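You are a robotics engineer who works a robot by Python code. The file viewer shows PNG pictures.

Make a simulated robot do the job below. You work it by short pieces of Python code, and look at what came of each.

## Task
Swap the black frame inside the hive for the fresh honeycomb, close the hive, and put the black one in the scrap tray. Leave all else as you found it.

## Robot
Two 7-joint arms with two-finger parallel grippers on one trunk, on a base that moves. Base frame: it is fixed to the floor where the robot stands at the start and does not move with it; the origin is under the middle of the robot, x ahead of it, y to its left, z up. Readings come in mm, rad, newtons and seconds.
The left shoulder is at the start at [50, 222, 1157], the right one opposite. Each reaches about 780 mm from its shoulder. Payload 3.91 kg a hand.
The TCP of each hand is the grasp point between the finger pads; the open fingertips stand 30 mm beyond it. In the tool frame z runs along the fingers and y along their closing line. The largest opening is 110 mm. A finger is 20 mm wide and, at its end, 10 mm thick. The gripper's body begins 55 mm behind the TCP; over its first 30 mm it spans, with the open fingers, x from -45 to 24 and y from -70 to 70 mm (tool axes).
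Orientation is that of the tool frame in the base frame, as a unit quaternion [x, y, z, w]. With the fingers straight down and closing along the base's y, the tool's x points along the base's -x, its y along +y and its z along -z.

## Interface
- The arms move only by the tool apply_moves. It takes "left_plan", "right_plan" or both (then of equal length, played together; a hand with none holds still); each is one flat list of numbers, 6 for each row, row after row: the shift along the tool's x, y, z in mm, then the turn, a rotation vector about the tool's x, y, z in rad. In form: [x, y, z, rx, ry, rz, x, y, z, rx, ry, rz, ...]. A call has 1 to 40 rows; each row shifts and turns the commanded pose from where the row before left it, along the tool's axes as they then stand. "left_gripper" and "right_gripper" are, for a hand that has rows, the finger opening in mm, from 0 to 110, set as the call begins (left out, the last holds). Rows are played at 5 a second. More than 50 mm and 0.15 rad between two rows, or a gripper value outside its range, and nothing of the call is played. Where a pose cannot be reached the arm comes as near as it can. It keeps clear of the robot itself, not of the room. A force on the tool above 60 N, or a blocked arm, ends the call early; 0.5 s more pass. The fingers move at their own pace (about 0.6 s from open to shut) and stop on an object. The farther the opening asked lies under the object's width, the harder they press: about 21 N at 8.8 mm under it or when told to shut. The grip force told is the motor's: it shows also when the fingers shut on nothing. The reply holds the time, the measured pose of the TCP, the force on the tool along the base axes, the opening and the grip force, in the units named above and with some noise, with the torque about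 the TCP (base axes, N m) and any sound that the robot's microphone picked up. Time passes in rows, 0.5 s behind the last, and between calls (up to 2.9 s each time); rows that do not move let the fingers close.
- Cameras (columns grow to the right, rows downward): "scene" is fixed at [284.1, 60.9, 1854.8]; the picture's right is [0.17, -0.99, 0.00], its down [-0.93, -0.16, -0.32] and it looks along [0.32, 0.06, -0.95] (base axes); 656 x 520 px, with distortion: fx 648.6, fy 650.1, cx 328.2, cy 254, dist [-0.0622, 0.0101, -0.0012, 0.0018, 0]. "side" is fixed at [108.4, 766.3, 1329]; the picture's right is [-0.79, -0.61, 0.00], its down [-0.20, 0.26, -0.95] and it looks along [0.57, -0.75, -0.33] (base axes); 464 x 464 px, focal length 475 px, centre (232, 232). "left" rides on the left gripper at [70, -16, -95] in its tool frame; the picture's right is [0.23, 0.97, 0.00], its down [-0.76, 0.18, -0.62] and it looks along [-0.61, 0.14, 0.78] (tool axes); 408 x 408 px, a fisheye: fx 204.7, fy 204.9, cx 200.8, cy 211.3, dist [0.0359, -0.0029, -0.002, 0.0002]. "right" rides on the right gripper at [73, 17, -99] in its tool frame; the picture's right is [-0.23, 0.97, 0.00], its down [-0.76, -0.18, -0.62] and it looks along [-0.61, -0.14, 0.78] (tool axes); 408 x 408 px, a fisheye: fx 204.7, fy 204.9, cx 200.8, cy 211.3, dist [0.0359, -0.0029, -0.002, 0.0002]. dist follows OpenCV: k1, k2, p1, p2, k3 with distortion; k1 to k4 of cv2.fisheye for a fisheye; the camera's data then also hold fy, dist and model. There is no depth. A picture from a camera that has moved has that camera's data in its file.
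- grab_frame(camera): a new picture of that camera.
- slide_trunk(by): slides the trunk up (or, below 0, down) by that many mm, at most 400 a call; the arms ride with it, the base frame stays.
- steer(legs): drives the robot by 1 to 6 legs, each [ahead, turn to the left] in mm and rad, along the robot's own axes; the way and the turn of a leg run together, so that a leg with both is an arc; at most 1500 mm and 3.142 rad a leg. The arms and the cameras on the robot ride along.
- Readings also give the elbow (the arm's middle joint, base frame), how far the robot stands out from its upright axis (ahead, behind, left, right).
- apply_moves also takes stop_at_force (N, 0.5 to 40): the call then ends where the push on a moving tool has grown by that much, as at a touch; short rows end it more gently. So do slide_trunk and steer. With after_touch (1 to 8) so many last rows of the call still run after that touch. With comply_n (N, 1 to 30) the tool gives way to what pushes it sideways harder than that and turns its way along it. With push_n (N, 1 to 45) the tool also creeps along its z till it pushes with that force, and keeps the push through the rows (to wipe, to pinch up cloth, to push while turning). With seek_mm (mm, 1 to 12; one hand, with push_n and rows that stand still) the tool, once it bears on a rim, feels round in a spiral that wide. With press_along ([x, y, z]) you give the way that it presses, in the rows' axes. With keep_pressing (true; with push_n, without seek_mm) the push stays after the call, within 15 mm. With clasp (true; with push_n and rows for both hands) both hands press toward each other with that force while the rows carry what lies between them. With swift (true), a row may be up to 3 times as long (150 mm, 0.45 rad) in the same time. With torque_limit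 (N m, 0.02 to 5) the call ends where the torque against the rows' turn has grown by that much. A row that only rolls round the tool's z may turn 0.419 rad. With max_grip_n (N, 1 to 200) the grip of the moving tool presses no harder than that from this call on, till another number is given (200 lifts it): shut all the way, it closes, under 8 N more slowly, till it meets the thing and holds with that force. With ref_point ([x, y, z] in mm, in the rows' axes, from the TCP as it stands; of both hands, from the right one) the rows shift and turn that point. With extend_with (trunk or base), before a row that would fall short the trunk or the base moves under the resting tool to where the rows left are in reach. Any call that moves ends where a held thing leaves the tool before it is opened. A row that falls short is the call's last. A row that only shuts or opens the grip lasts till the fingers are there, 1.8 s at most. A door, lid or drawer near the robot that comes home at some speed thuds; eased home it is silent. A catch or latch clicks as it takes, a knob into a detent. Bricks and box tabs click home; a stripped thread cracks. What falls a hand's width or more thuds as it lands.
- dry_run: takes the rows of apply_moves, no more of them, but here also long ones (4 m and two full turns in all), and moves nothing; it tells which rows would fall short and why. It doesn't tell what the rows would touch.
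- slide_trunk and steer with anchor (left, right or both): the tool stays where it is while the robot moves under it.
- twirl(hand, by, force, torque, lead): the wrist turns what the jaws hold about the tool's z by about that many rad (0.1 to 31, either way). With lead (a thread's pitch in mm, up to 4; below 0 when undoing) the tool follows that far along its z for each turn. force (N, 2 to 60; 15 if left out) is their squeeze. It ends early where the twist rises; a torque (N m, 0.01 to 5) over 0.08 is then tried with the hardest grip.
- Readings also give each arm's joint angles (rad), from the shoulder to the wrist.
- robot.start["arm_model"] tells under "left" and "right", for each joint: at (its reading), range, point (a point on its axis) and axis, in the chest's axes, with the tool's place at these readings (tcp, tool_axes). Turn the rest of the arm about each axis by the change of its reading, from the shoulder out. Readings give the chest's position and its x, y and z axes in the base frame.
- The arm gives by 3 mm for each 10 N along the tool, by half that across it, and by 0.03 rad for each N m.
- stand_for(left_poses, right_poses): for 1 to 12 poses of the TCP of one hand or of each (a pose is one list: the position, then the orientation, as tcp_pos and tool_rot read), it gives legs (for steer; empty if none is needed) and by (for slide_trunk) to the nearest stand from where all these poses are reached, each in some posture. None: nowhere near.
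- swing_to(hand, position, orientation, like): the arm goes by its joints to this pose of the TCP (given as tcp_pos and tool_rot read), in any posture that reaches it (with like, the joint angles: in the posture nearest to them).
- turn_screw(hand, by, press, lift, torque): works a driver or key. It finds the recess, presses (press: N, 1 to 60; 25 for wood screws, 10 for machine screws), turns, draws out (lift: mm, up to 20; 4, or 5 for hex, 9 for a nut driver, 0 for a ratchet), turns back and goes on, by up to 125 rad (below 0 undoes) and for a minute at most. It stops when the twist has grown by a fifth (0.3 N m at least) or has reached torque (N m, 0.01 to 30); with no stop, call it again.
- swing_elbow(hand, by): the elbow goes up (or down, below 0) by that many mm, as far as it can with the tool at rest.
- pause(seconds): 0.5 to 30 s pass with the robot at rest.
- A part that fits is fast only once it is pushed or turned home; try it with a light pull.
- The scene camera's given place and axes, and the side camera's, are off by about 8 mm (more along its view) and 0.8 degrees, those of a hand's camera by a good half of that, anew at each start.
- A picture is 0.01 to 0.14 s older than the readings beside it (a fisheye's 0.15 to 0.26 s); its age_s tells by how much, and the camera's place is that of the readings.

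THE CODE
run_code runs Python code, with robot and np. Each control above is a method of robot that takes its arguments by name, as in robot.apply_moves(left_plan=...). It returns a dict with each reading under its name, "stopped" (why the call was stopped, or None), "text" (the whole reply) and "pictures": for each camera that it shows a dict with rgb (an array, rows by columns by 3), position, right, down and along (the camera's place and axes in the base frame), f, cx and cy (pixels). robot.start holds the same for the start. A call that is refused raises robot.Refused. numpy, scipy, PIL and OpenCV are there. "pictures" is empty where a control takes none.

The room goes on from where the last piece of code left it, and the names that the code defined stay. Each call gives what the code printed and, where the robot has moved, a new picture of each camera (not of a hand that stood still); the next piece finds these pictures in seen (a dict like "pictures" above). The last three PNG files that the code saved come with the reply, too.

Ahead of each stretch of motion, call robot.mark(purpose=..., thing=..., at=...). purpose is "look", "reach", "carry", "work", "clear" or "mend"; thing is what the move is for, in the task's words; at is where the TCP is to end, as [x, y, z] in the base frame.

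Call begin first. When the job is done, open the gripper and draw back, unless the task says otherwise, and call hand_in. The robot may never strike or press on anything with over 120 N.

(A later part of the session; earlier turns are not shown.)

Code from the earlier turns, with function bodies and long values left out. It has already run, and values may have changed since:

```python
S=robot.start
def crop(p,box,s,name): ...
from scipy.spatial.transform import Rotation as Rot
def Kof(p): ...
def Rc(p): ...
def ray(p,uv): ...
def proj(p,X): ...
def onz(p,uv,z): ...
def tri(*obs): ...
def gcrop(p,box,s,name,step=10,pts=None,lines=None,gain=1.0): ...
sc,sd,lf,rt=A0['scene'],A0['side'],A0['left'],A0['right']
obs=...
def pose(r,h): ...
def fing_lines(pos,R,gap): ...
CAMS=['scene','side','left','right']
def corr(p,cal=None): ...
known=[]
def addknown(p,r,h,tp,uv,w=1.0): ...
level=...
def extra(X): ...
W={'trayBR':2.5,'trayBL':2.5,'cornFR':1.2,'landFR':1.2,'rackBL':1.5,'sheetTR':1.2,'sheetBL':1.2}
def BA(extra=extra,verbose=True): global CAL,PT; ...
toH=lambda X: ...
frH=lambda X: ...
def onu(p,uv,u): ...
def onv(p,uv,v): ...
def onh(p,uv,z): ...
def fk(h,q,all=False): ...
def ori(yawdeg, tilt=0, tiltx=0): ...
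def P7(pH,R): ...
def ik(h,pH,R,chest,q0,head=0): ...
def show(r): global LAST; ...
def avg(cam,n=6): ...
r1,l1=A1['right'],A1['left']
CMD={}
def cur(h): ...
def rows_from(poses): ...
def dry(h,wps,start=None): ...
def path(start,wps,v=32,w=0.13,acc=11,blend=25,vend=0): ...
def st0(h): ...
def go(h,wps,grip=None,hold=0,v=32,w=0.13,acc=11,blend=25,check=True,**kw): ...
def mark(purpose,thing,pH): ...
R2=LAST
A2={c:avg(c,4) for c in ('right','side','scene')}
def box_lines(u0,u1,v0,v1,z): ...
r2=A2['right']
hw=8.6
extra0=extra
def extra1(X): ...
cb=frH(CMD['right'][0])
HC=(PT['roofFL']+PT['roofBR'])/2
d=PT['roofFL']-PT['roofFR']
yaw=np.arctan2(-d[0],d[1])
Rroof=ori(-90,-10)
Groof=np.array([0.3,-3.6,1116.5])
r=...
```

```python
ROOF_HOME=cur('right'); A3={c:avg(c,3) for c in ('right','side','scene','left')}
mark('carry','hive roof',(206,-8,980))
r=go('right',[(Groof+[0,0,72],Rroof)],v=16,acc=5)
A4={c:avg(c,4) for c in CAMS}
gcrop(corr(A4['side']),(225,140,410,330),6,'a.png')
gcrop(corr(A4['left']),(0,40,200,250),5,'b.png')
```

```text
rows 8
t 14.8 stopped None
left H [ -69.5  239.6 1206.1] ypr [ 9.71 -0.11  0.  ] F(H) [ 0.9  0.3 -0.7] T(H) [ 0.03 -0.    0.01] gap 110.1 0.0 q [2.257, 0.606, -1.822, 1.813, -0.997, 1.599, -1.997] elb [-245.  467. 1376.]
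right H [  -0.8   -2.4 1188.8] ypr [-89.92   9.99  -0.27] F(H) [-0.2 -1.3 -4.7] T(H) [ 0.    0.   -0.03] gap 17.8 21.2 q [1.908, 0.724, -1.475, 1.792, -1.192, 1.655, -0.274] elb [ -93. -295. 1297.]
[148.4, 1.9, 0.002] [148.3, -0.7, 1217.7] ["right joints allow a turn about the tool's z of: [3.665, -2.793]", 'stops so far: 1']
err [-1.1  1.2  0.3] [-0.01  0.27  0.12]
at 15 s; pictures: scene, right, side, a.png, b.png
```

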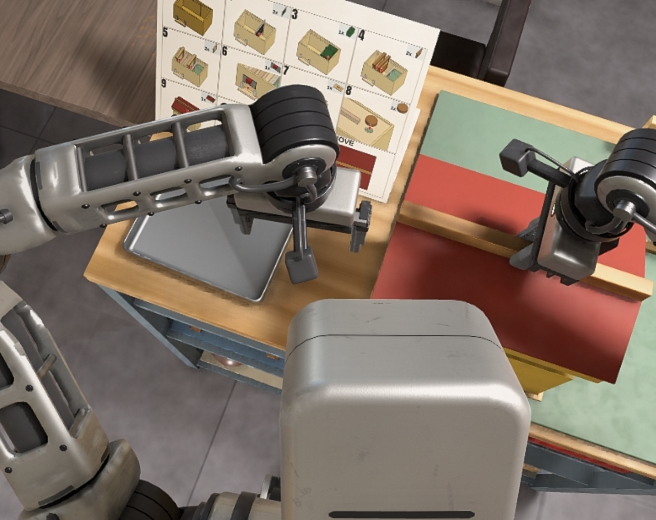

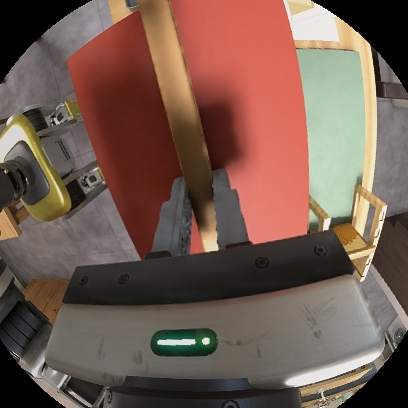

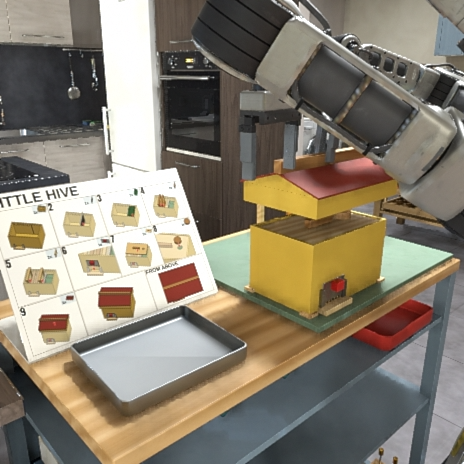

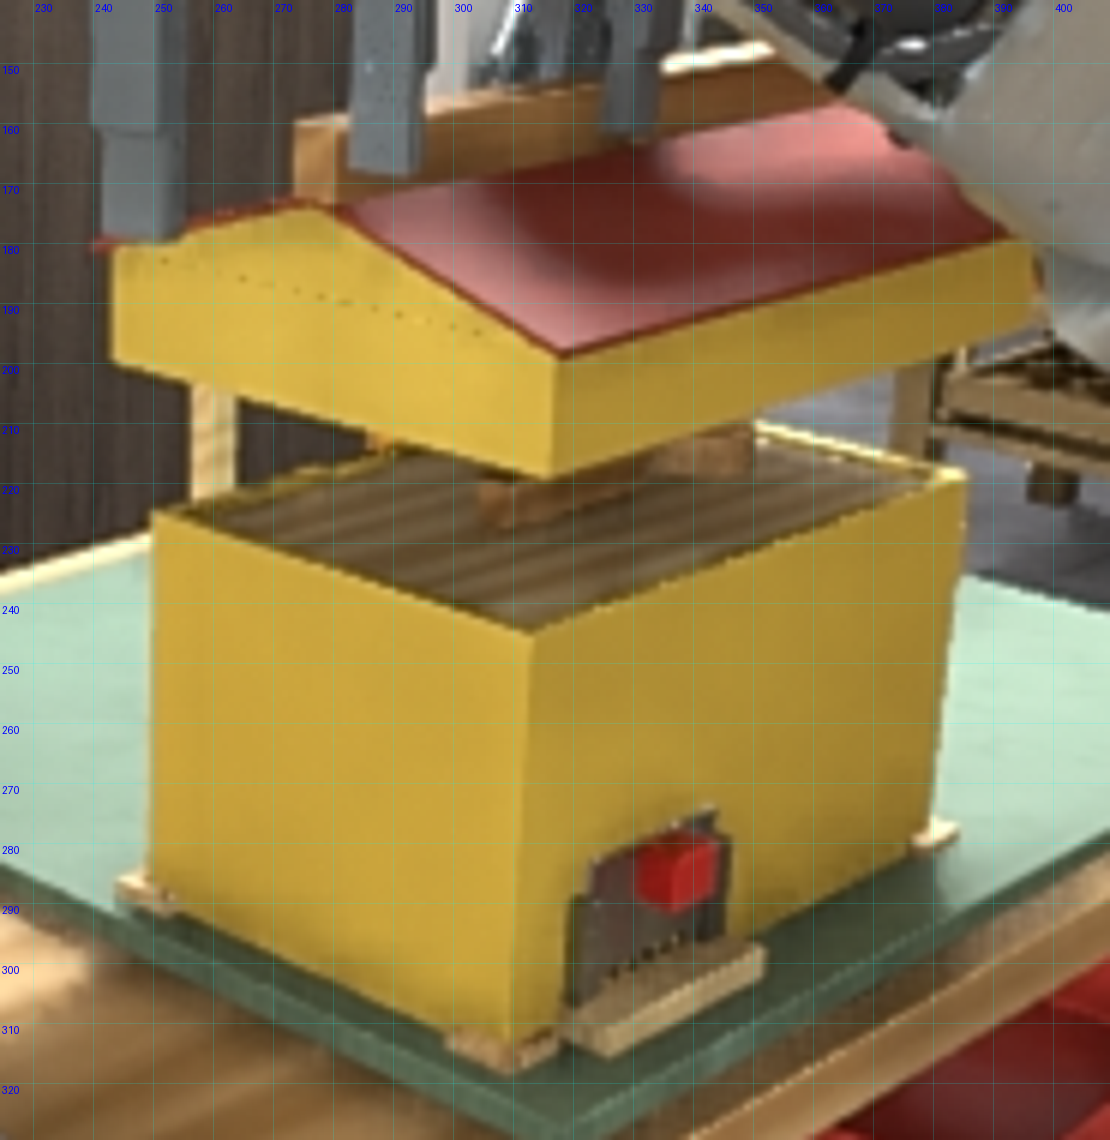

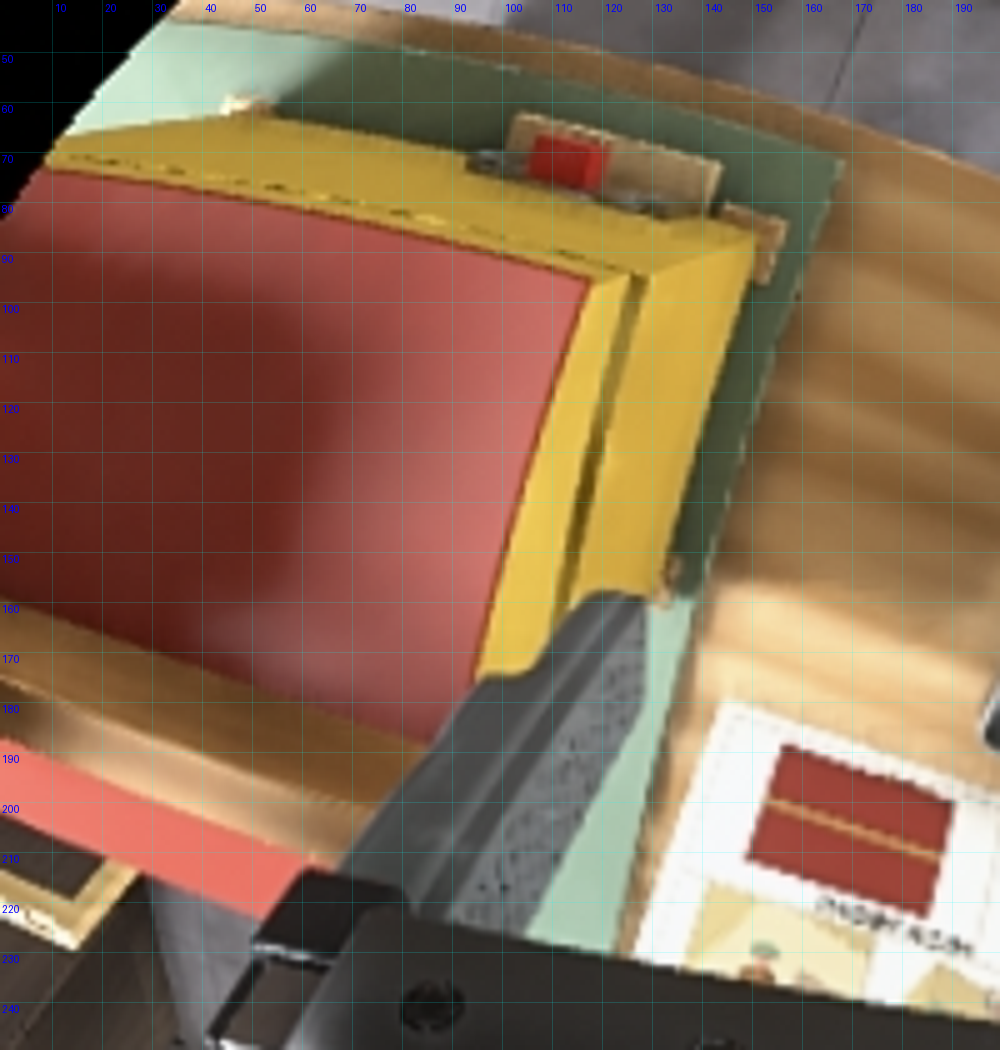

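```python
c4=corr(A4['side']); print([onv(c4,uv,130).round(1) for uv in [(249.5,225),(313,245)]],onu(c4,(385.7,218.5),-85).round(1),onu(c4,(307.5,220),-6).round(1),onu(c4,(307.5,228),-6).round(1))
r=go('right',[((115,-6,1186),Rroof),((206,-8,1150),Rroof),((206,-8,990),Rroof)],v=30,acc=8,blend=[40,16])
if not r['stopped']:
    r=go('right',[((206,-8,974),Rroof)],v=3,acc=3,stop_at_force=3.5)
```

```text
[array([  85.2,  130. , 1024.5]), array([ -84.8,  130. , 1025.6])] [ -85.  -127.4 1024.8] [  -6.    49.9 1040. ] [  -6.    48.4 1022. ]
rows 16
t 18.9 stopped None
left H [ -69.3  239.6 1206.1] ypr [ 9.71 -0.11  0.  ] F(H) [ 0.1  0.2 -1.7] T(H) [0.04 0.02 0.01] gap 110.1 0.0 q [2.257, 0.606, -1.822, 1.813, -0.997, 1.599, -1.997] elb [-245.  467. 1376.]
right H [203.8  -8.1 990.4] ypr [-89.92   9.99  -0.27] F(H) [-0.3 -0.4 -4.9] T(H) [-0.01 -0.01 -0.01] gap 17.8 21.1 q [1.503, 0.319, -1.581, 0.723, -1.438, 1.412, -1.018] elb [ -48. -180. 1198.]
[148.4, 1.9, 0.002] [148.4, -0.8, 1217.7] ["right joints allow a turn about the tool's z of: [4.014, -1.92]", 'stops so far: 1']
err [-2.2 -0.1  0.4] [-0.01  0.27  0.12]
rows 7
t 20.6 stopped stopped in row 6 (right hand): the force on the tool changed by as much as was asked; the commanded pose now lies on the row's line, as far along as the tool got
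left H [ -69.5  239.6 1206. ] ypr [ 9.71 -0.11  0.  ] F(H) [ 0.5 -0.9 -0.6] T(H) [-0.01  0.01 -0.02] gap 110.1 0.1 q [2.257, 0.606, -1.822, 1.813, -0.997, 1.599, -1.997] elb [-245.  467. 1376.]
right H [205.5  -7.6 983. ] ypr [-89.92   9.92  -0.18] F(H) [-0.6 -0.  -3.7] T(H) [-0.02 -0.1   0.01] gap 17.8 21.1 q [1.491, 0.314, -1.583, 0.71, -1.442, 1.4, -1.025] elb [ -47. -180. 1197.]
[148.4, 1.9, 0.002] [148.3, -0.7, 1217.7] ["right joints allow a turn about the tool's z of: [4.014, -1.92]", 'stops so far: 1', "stopped in row 6 (right hand): the force on the tool changed by as much as was asked; the commanded pose now lies on the row's line, as far along as the tool got"]
at 21 s; pictures: scene, right, side
```

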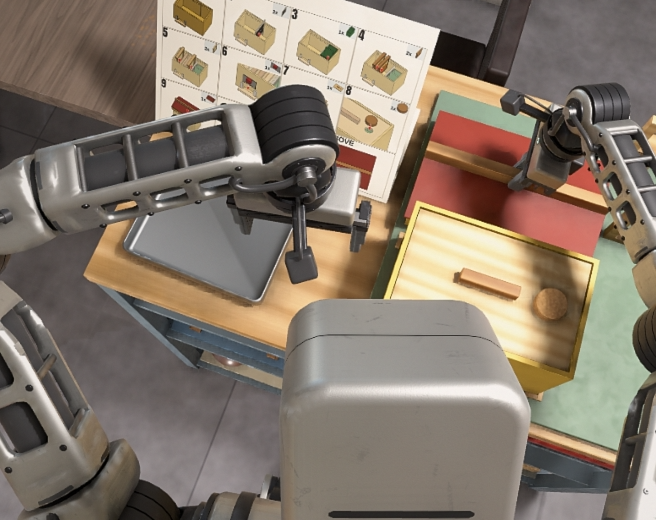

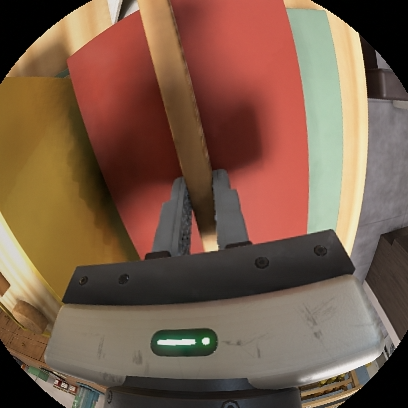

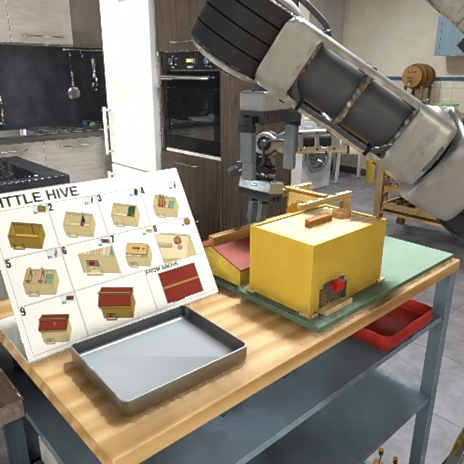

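```python
p,R=cur('right')
r=go('right',[(p+[0,0,-1.8],R)],acc=5)
ROOF_PARK=cur('right')
A5={c:avg(c,6) for c in CAMS}
gcrop(A5['scene'],(375,190,615,400),5.5,'a.png')
gcrop(A5['side'],(240,190,400,260),9,'b.png')
gcrop(A5['left'],(0,40,170,200),7,'c.png')
```

```text
rows 1
t 20.9 stopped None
left H [ -69.5  239.6 1206.2] ypr [ 9.71 -0.11  0.  ] F(H) [-0.6  0.2  0.2] T(H) [0.02 0.01 0.01] gap 110.1 0.0 q [2.257, 0.606, -1.822, 1.813, -0.997, 1.599, -1.997] elb [-245.  467. 1376.]
right H [205.2  -7.5 982.9] ypr [-90.    10.01  -0.12] F(H) [ 1.5 -1.5 -2.6] T(H) [0.12 0.04 0.06] gap 17.8 21.3 q [1.489, 0.316, -1.583, 0.717, -1.443, 1.396, -1.021] elb [ -48. -176. 1195.]
[148.4, 1.9, 0.002] [148.3, -0.7, 1217.8] ["right joints allow a turn about the tool's z of: [4.014, -1.92]", 'stops so far: 1']
err [-0.3  0.1  1.7] [ 0.09 -0.07 -0.09]
at 21 s; pictures: scene, side, a.png, b.png, c.png
```

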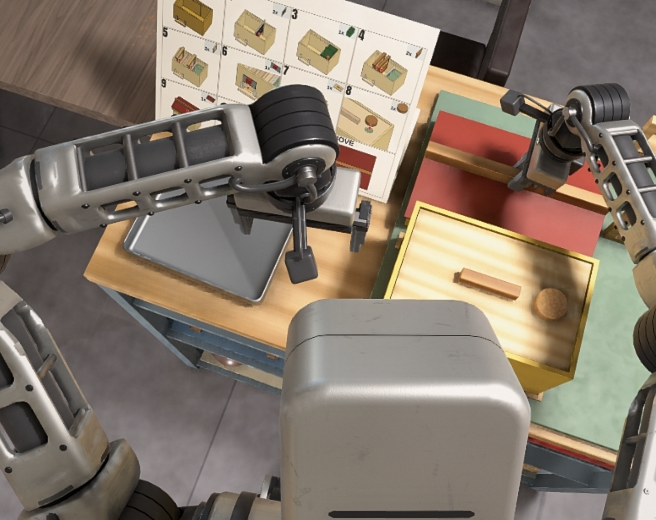

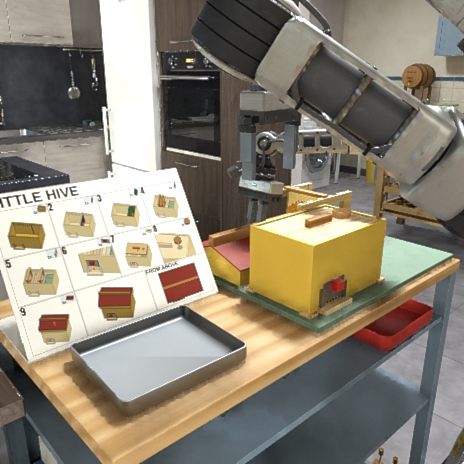

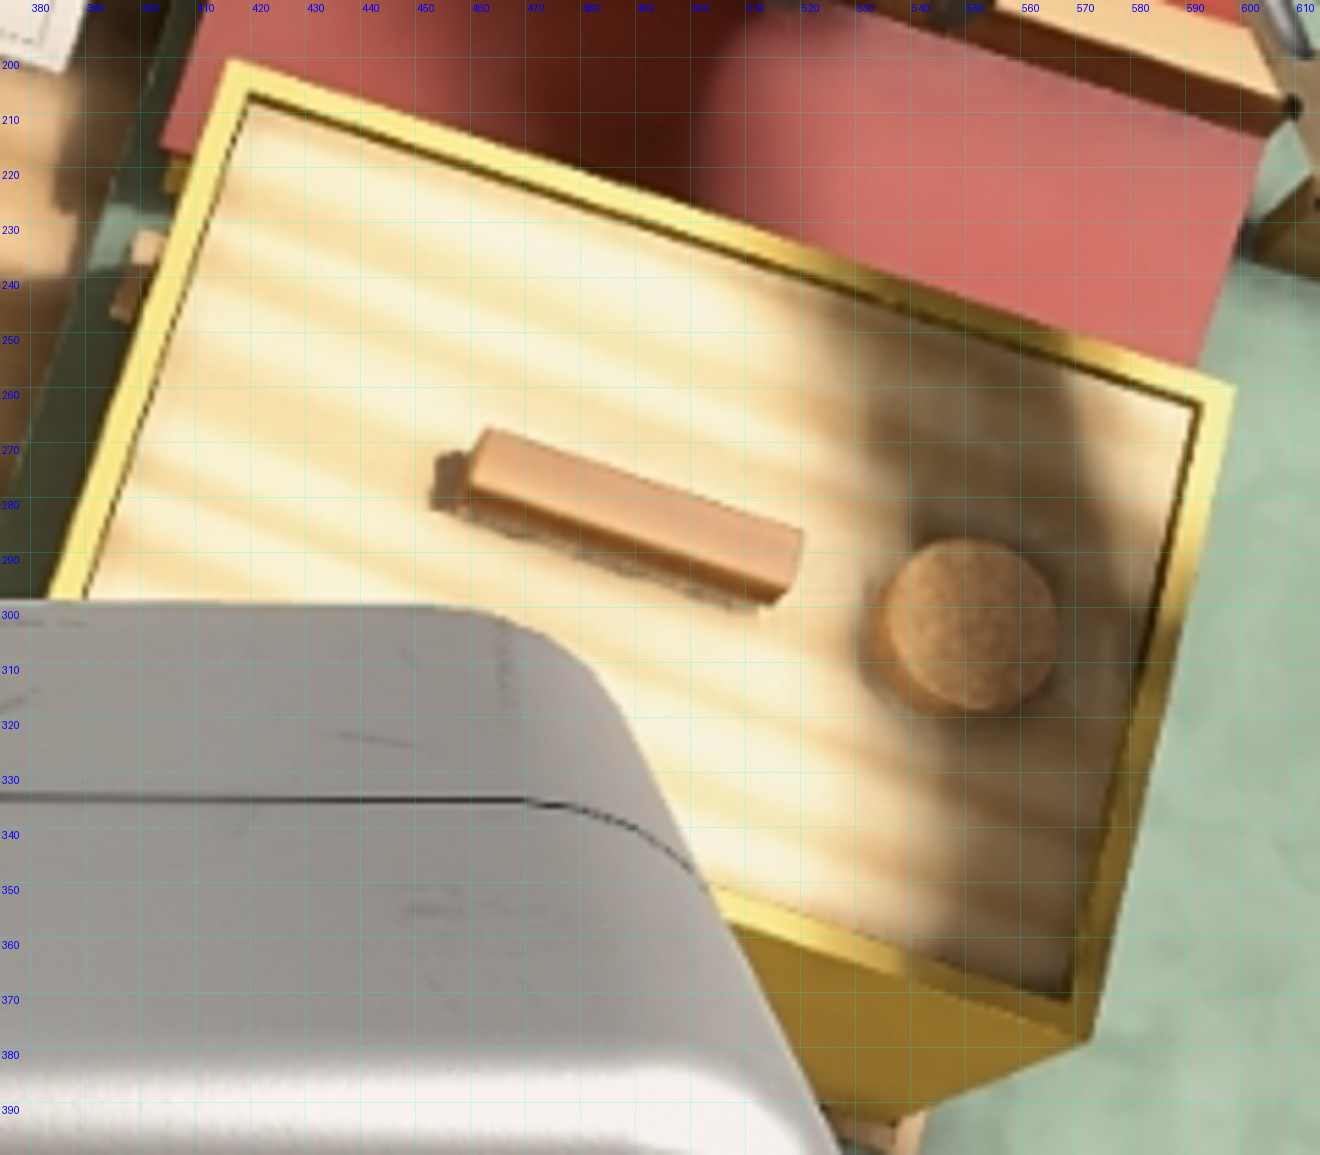

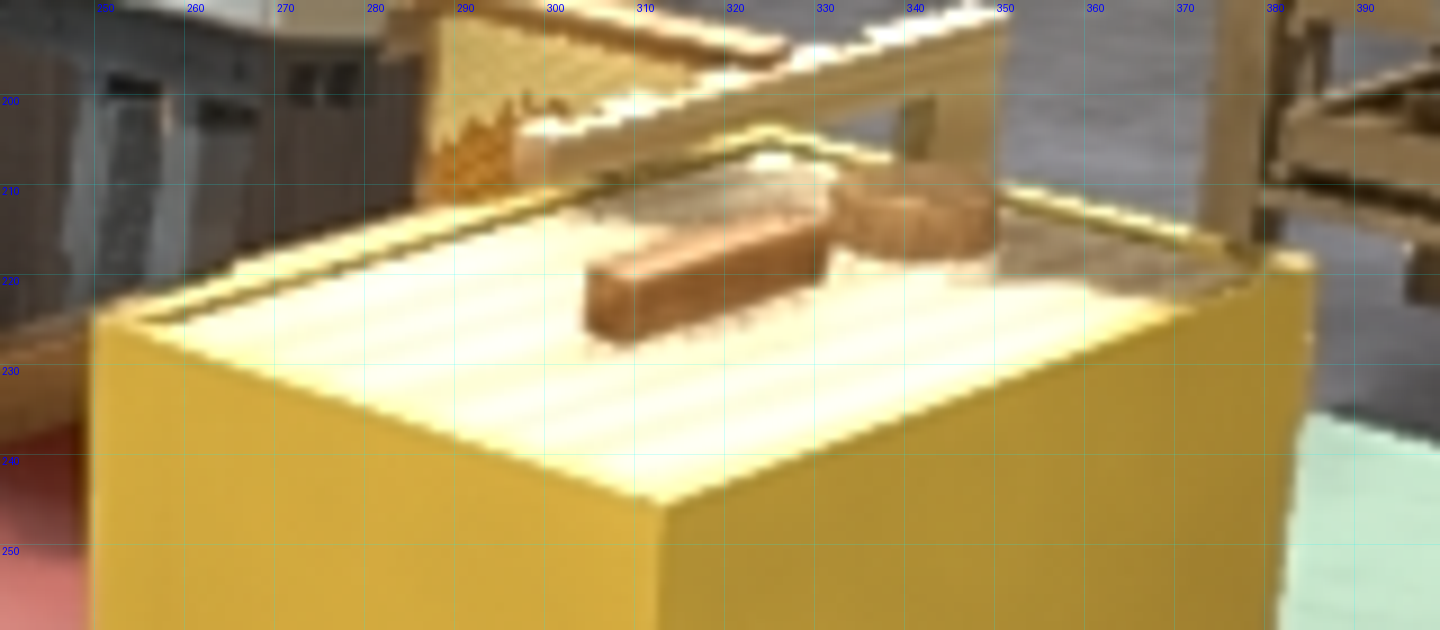

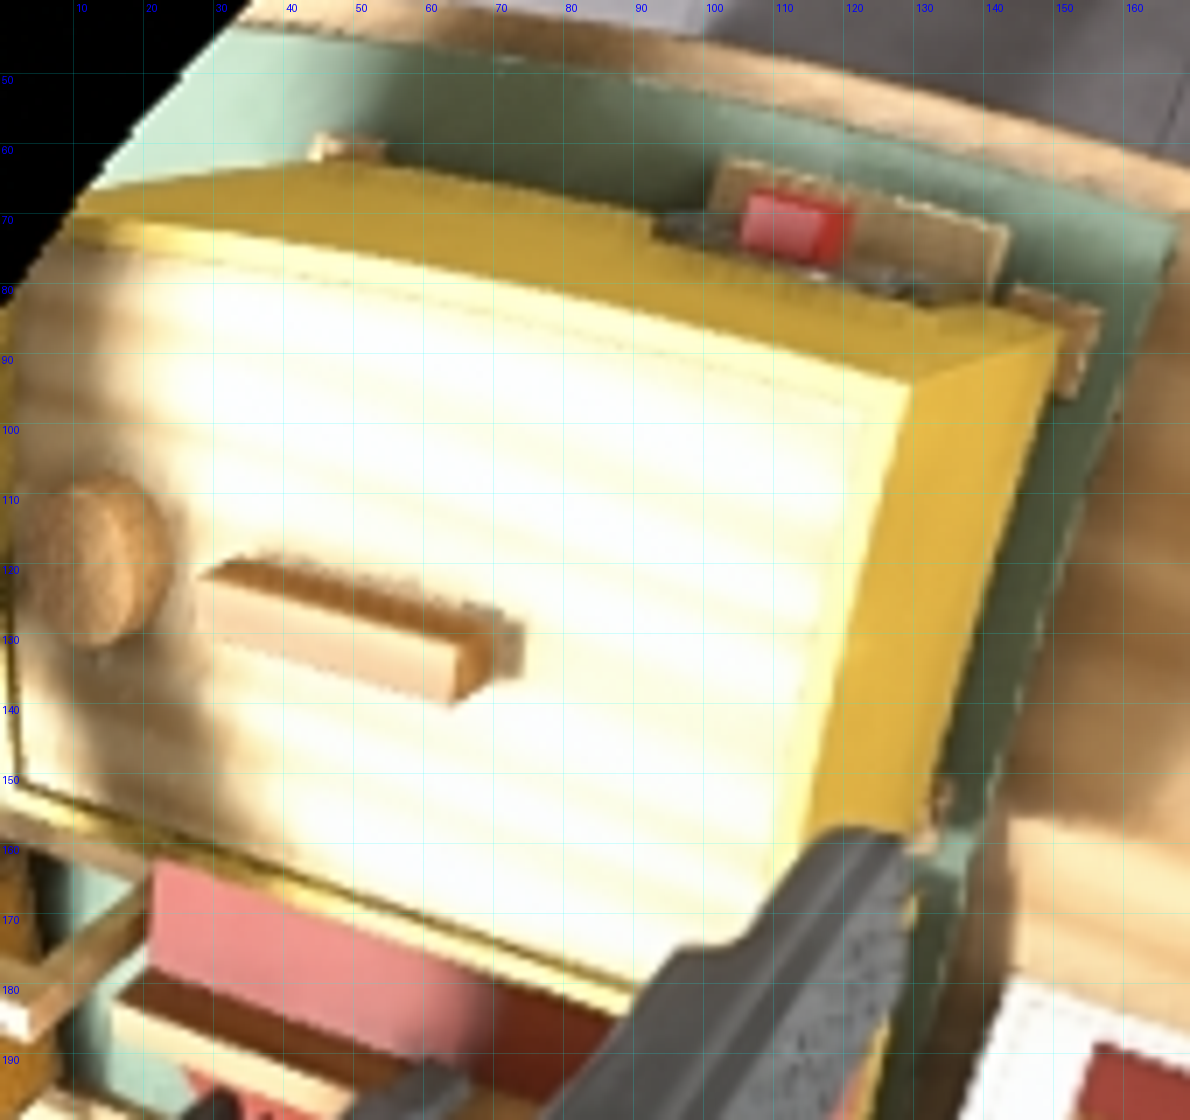

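```python
s5,d5,l5=A5['scene'],A5['side'],A5['left']
obs['boxBL']=[(s5,(416,200.1)),(d5,(249.5,224.8))]
obs['boxBR']=[(s5,(599.4,259.8)),(d5,(325.3,203.2))]
obs['boxFR']=[(s5,(572.8,378.8)),(d5,(385.8,218.6))]
obs['boxFL']=[(l5,(129.8,94.6)),(d5,(313.2,245.3))]
obs['hFL']=[(s5,(459.8,276.8)),(d5,(309,220.5)),(l5,(64.8,132.2))]
obs['hBL']=[(s5,(463,267.2)),(d5,(304.4,219.3)),(l5,(64,140.7))]
obs['hFR']=[(s5,(518.3,296.4)),(d5,(332,213.6)),(l5,(27.6,122))]
level+=[['boxBL','boxBR','boxFR','boxFL'],['hFL','hBL','hFR']]
BA(extra1,False)
for k in ['boxBL','boxBR','boxFR','boxFL','hFL','hBL','hFR','ridgeFL','ridgeBL','ridgeFR','ridgeBR']: print(k,toH(PT[k]).round(1),[(proj(corr(p),PT[k])[0]-uv).round(1).tolist() for p,uv in obs[k]])
print(onu(corr(d5),(309,228),-6.5).round(1), onh(corr(s5),(520.6,286.2),1038).round(1),'plug',onh(corr(s5),(551.2,303),1037).round(1),onh(corr(s5),(535.6,301),1037).round(1))
print('inner',[onh(corr(s5),uv,1025).round(1) for uv in [(419.6,205.7),(593.3,262.5),(569,372)]])
```

```text
boxBL [  84.8  129.6 1024.9] [[-0.1, -0.2], [0.4, 0.0]]
boxBR [  83.9 -130.1 1025. ] [[0.1, 0.2], [-0.5, 0.2]]
boxFR [ -84.5 -129.3 1024.8] [[-0.1, -0.1], [0.1, -0.3]]
boxFL [ -84.7  130.4 1024.9] [[-0.1, -0.2], [-0.4, 0.1]]
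hFL [  -6.3   44.3 1037.6] [[0.1, -0.2], [0.3, 0.1], [0.2, -0.1]]
hBL [   7.8   43.8 1037.6] [[0.1, -0.2], [-0.2, -0.2], [0.1, -0.5]]
hFR [  -6.6  -34.5 1037.6] [[0.0, -0.3], [0.0, -0.1], [0.0, -0.4]]
ridgeFL [  -8.6  143.3 1104.2] [[0.3, 0.7], [-0.1, -0.2], [0.7, -0.3], [0.0, -0.5]]
ridgeBL [   8.3  144.  1104.2] [[-0.5, -0.1], [0.1, 0.1]]
ridgeFR [  -8.8 -144.1 1104.2] [[0.1, 0.2], [-0.2, -0.2], [0.2, -0.3]]
ridgeBR [   8.2 -143.4 1104.3] [[-0.1, 0.0], [-0.7, -0.2]]
[  -6.5   44.2 1021.2] [   7.3  -34.1 1038. ] plug [  -1.1  -77.5 1037. ] [  -5.3  -57.6 1037. ]
inner [array([  78.1,  122.3, 1025. ]), array([  77.5, -122.7, 1025. ]), array([ -77.7, -122.8, 1025. ])]
at 21 s; pictures: none, as the robot has not moved
```

```python
mark('clear','hive roof',ROOF_PARK[0]+[0,0,100])
r=go('right',[],grip=42,hold=1)
ROOF_PARK2=cur('right')
Rcov=ori(-90.15); Gcov=np.array([0.8,-3,1055.0])
mark('reach','inner cover',Gcov)
p,R=st0('right')
r=go('right',[((p[0],p[1],1094),R),((Gcov[0],Gcov[1],1094),Rcov),(Gcov,Rcov)],v=26,acc=7,blend=[40,16])
A6={c:avg(c,4) for c in CAMS}
gcrop(corr(A6['right']),(40,0,368,290),4,'a.png',lines=box_lines(-6.4,7.6,-35,44,1037.6)+box_lines(-84.6,84.6,-130,130,1025))
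gcrop(A6['side'],(280,170,380,250),10,'b.png')
```

```text
rows 1
t 22.2 stopped None
left H [ -69.8  239.6 1206.2] ypr [ 9.71 -0.23 -0.  ] F(H) [ 0.7  0.8 -0.3] T(H) [-0.01 -0.02 -0.01] gap 110.1 0.0 q [2.257, 0.606, -1.822, 1.813, -0.997, 1.599, -1.997] elb [-245.  467. 1376.]
right H [205.   -7.6 980.5] ypr [-90.    10.01  -0.12] F(H) [ 0.9 -0.6 -0.1] T(H) [-0.01 -0.    0.01] gap 41.8 0.0 q [1.484, 0.314, -1.585, 0.712, -1.443, 1.391, -1.025] elb [ -45. -178. 1191.]
[148.4, 1.9, 0.002] [148.0, -0.6, 1217.8] ["right joints allow a turn about the tool's z of: [4.014, -1.92]", 'stops so far: 1']
err [-0.5  0.  -0.7] [ 0.09 -0.07 -0.09]
rows 18
t 26.2 stopped None
left H [ -69.8  239.6 1206.3] ypr [ 9.71 -0.23 -0.  ] F(H) [ 0.1  0.3 -1. ] T(H) [0.01 0.02 0.02] gap 110.1 0.1 q [2.258, 0.606, -1.82, 1.813, -0.997, 1.599, -1.997] elb [-245.  467. 1376.]
right H [  -0.9   -2.7 1054.5] ypr [-90.11  -0.07   0.09] F(H) [0.2 0.3 0.5] T(H) [-0.01  0.03 -0.01] gap 41.8 0.0 q [1.688, 0.672, -1.627, 1.885, -1.48, 1.56, -0.19] elb [ -75. -282. 1245.]
[148.4, 1.9, 0.002] [148.0, -0.6, 1217.6] ["right joints allow a turn about the tool's z of: [3.142, -2.793]", 'stops so far: 1']
err [-1.7  0.3 -0.5] [-0.07 -0.09  0.04]
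at 26 s; pictures: scene, right, side, a.png, b.png
```

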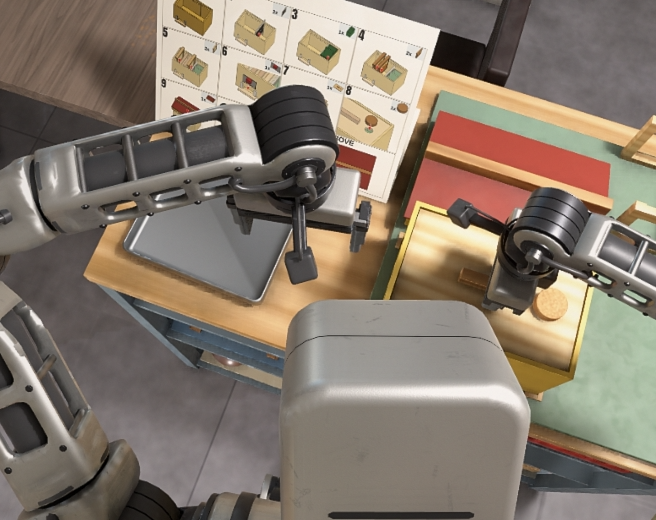

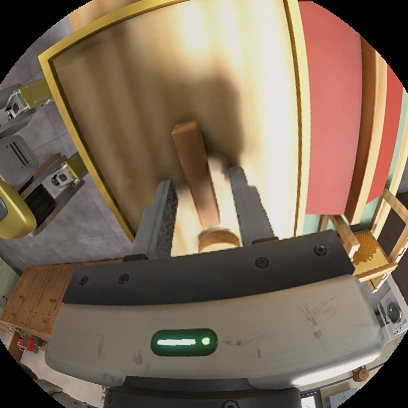

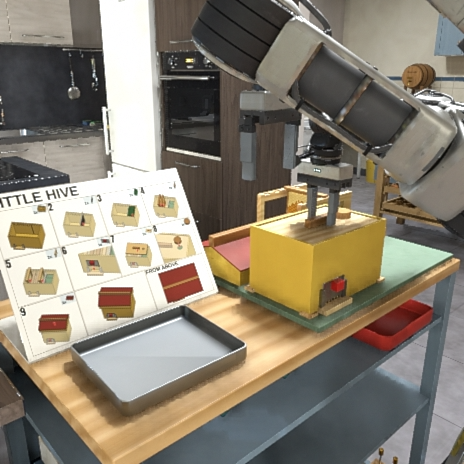

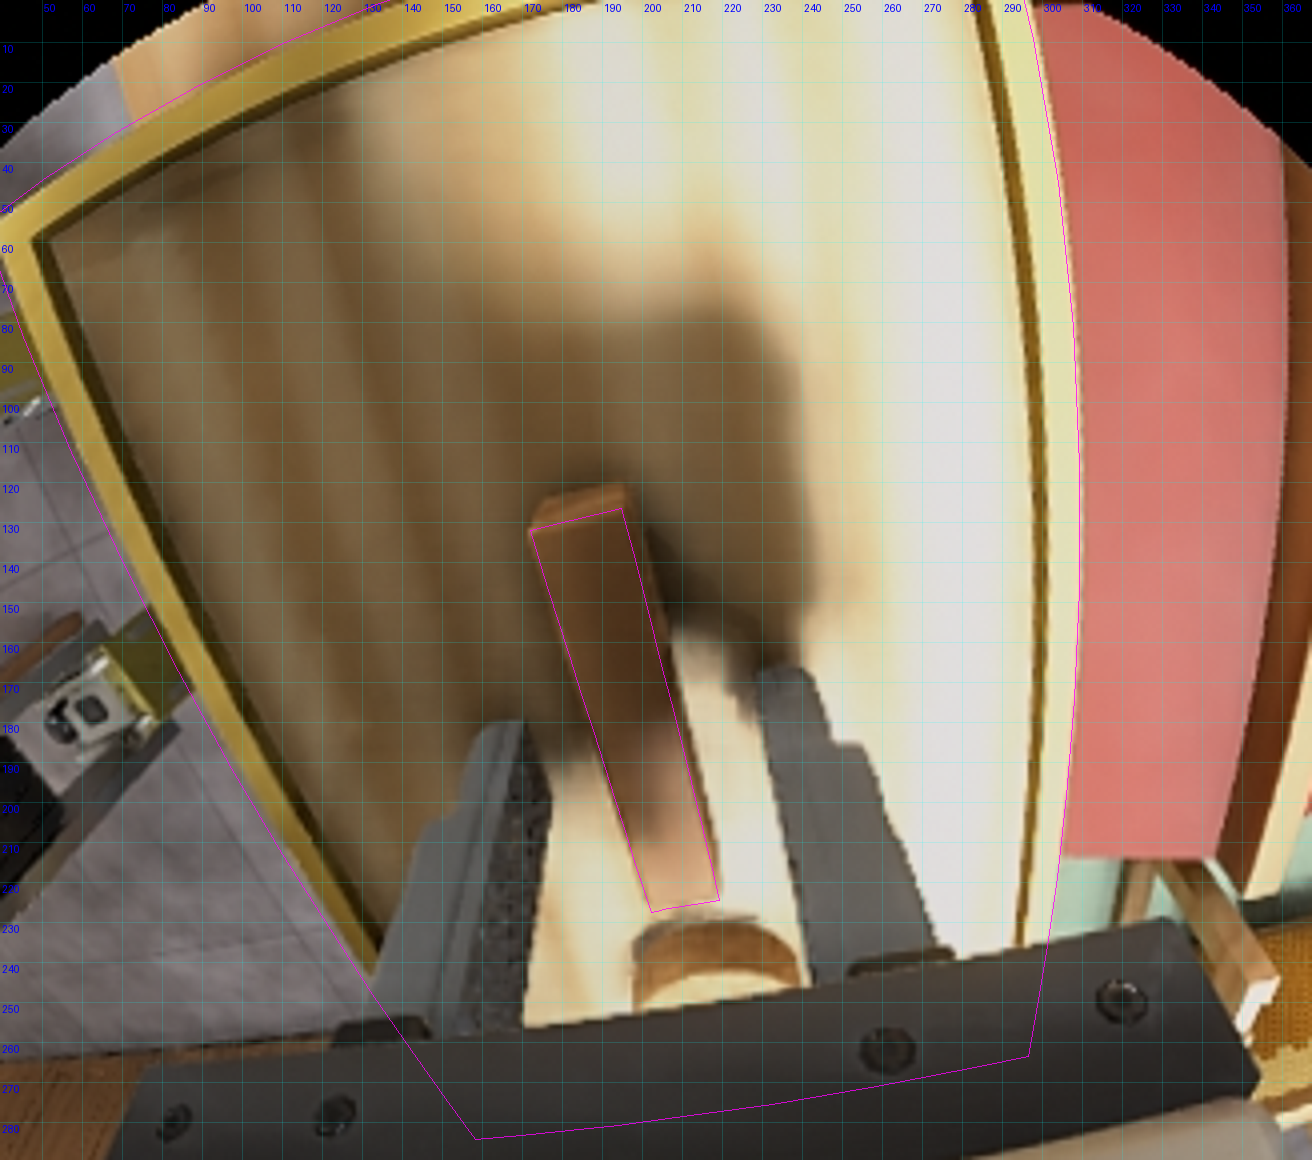

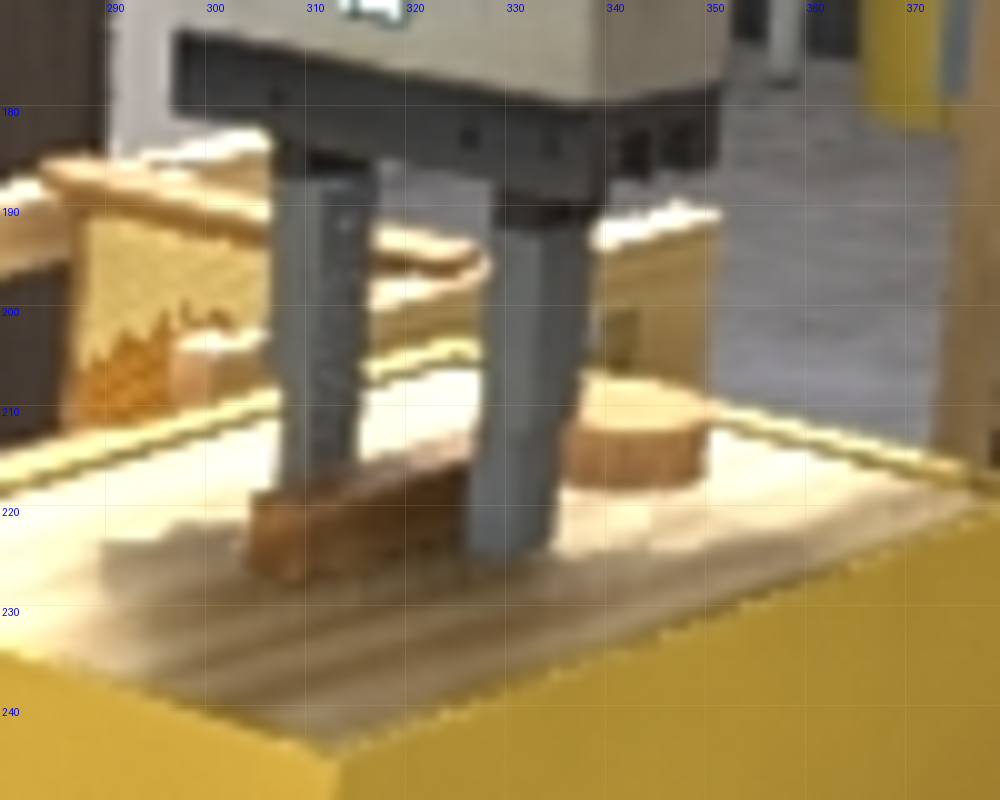

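```python
CMD.clear(); p,R=cur('right')
r=go('right',[(p+[1.0,0,0],R)],grip=0,hold=3)
COV_HOME=cur('right'); A7={c:avg(c,3) for c in ('right',)}
if r['right_grip_force']>12 and 10<r['right_finger_gap']<17:
    mark('carry','inner cover',(-28,-280,913))
    p,R=st0('right')
    r=go('right',[(p+[0,0,40],R)],v=12,acc=3.5)
    A8={c:avg(c,4) for c in CAMS}
    gcrop(A8['side'],(235,150,400,260),8,'a.png')
```

```text
rows 4
t 27.3 stopped None
left H [ -69.8  239.5 1206.2] ypr [ 9.71 -0.23 -0.  ] F(H) [-0.2 -0.5  0.7] T(H) [-0.04  0.03  0.  ] gap 110.1 0.0 q [2.257, 0.606, -1.82, 1.813, -0.997, 1.599, -1.997] elb [-245.  467. 1376.]
right H [   0.6   -1.9 1053.8] ypr [-90.11  -0.07   0.09] F(H) [-0.8 -0.6 -0.4] T(H) [-0.02  0.03 -0.01] gap 15.5 21.4 q [1.688, 0.672, -1.627, 1.881, -1.478, 1.56, -0.195] elb [ -72. -281. 1247.]
[148.4, 1.9, 0.002] [147.9, -0.7, 1217.6] ["right joints allow a turn about the tool's z of: [3.142, -2.793]", 'stops so far: 1']
err [ 0.5  0.9 -0.7] [0. 0. 0.]
rows 7
t 29.0 stopped None
left H [ -69.7  239.6 1206.2] ypr [ 9.71 -0.11  0.  ] F(H) [ 0.8 -0.1 -0.1] T(H) [-0.02 -0.02  0.02] gap 110.1 0.1 q [2.257, 0.606, -1.82, 1.813, -0.997, 1.599, -1.997] elb [-245.  467. 1376.]
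right H [   0.8   -2.1 1095.3] ypr [-90.11  -0.07   0.09] F(H) [ 0.1 -0.2 -1.9] T(H) [-0.    0.02 -0.02] gap 15.5 21.1 q [1.752, 0.667, -1.574, 1.861, -1.403, 1.635, -0.202] elb [ -77. -280. 1263.]
[148.4, 1.9, 0.002] [148.1, -0.7, 1217.6] ["right joints allow a turn about the tool's z of: [3.491, -2.793]", 'stops so far: 1']
err [0.6 0.6 0.8] [ 0.  0. -0.]
at 29 s; pictures: scene, right, side, a.png
```

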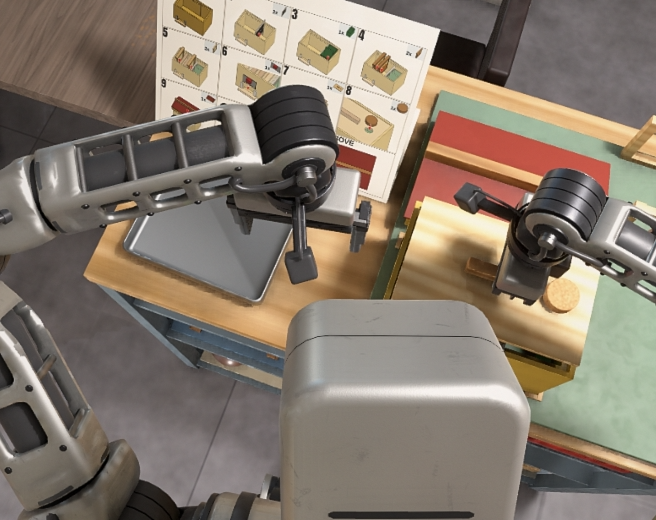

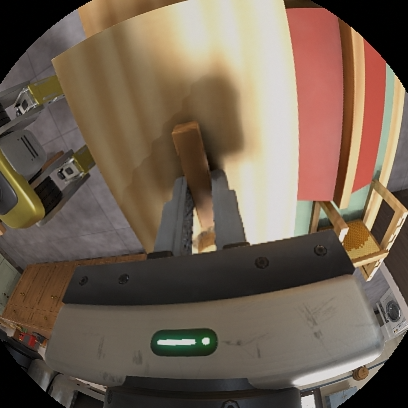

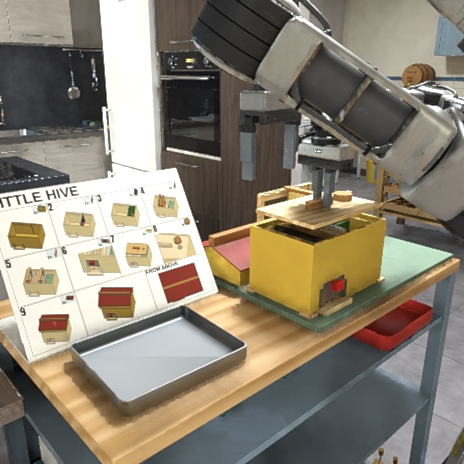

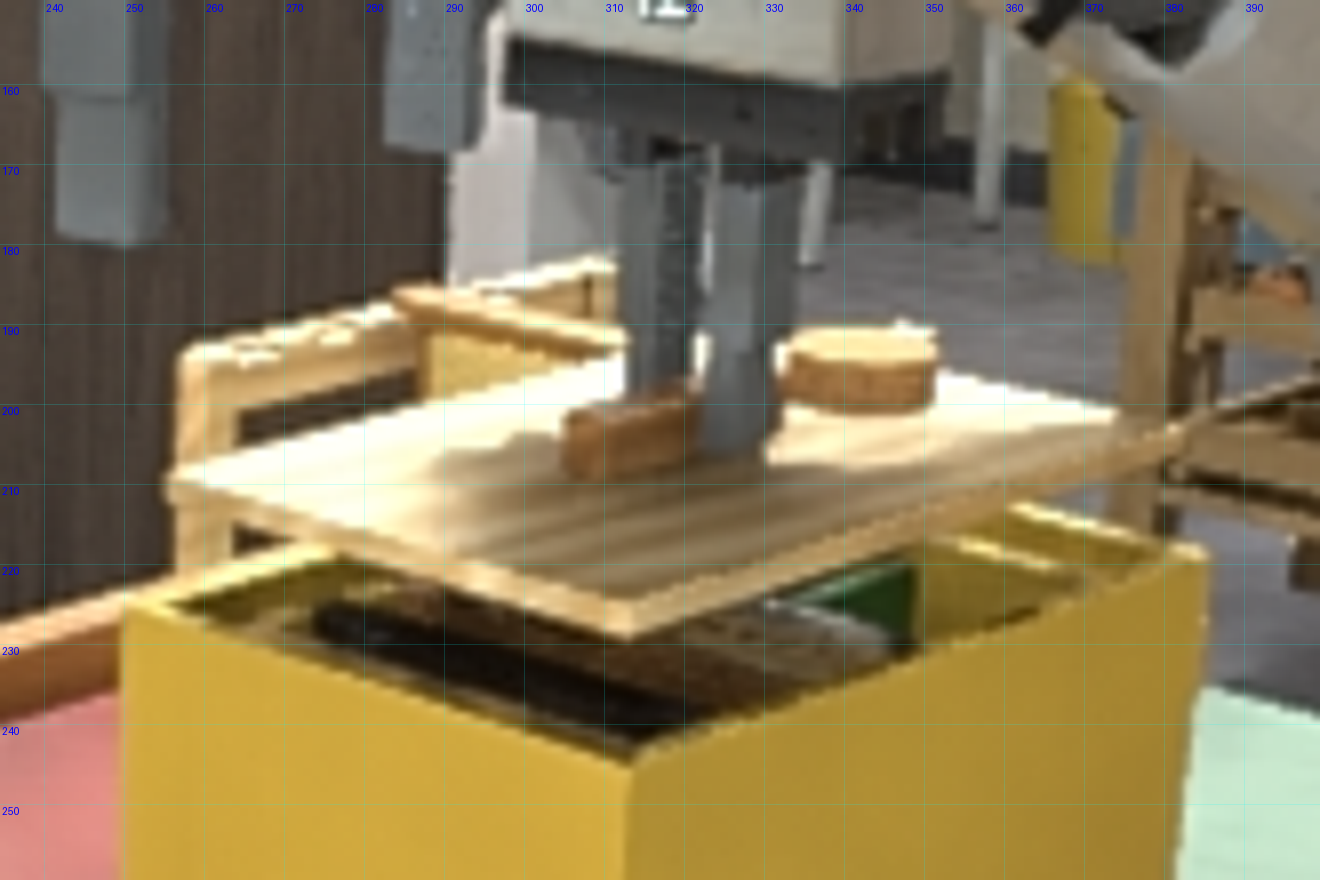

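```python
p,R=st0('right')
r=go('right',[((-28,-283,1095),R),((-28,-283,928),R)],v=30,acc=8,blend=[35])
if not r['stopped']:
    r=go('right',[((-28,-283,908),R)],v=3,acc=3,stop_at_force=3.5)
A9={c:avg(c,6) for c in CAMS}
gcrop(A9['scene'],(375,190,615,400),5.5,'a.png')
gcrop(A9['side'],(240,170,464,290),6,'b.png')
gcrop(A9['left'],(0,40,170,200),7,'c.png')
```

```text
rows 19
t 33.1 stopped None
left H [ -69.7  239.5 1206.2] ypr [ 9.71 -0.23 -0.  ] F(H) [-0.9  0.3 -1. ] T(H) [-0.02 -0.03  0.02] gap 110.1 0.1 q [2.258, 0.606, -1.82, 1.812, -0.995, 1.599, -1.997] elb [-248.  470. 1378.]
right H [ -28.7 -284.3  925.9] ypr [-90.11  -0.07   0.09] F(H) [ 0.8 -0.2 -1.8] T(H) [-0.01  0.04 -0.02] gap 15.5 21.2 q [1.4, 1.492, -1.744, 1.976, -1.726, 1.264, -0.892] elb [-255. -438. 1205.]
[148.4, 1.9, 0.002] [148.1, -0.7, 1217.2] ["right joints allow a turn about the tool's z of: [3.84, -2.094]", 'stops so far: 1']
err [-0.7 -1.3 -2.1] [ 0.  0. -0.]
rows 8
t 34.9 stopped stopped in row 7 (right hand): the force on the tool changed by as much as was asked; the commanded pose now lies on the row's line, as far along as the tool got
left H [ -70.   239.8 1206.1] ypr [ 9.71 -0.11  0.  ] F(H) [-0.3  0.1 -0.1] T(H) [ 0.01 -0.03  0.03] gap 110.1 0.0 q [2.258, 0.606, -1.82, 1.812, -0.995, 1.6, -1.997] elb [-248.  470. 1378.]
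right H [ -27.2 -283.8  915.9] ypr [-90.11  -0.07   0.09] F(H) [-0.1 -0.2  0.9] T(H) [-0.02  0.01  0.01] gap 15.5 20.9 q [1.374, 1.482, -1.752, 1.962, -1.738, 1.23, -0.888] elb [-251. -439. 1202.]
[148.4, 1.9, 0.002] [147.9, -0.5, 1217.2] ["right joints allow a turn about the tool's z of: [3.84, -2.094]", 'stops so far: 1', "stopped in row 7 (right hand): the force on the tool changed by as much as was asked; the commanded pose now lies on the row's line, as far along as the tool got"]
at 35 s; pictures: scene, right, side, a.png, b.png, c.png
```

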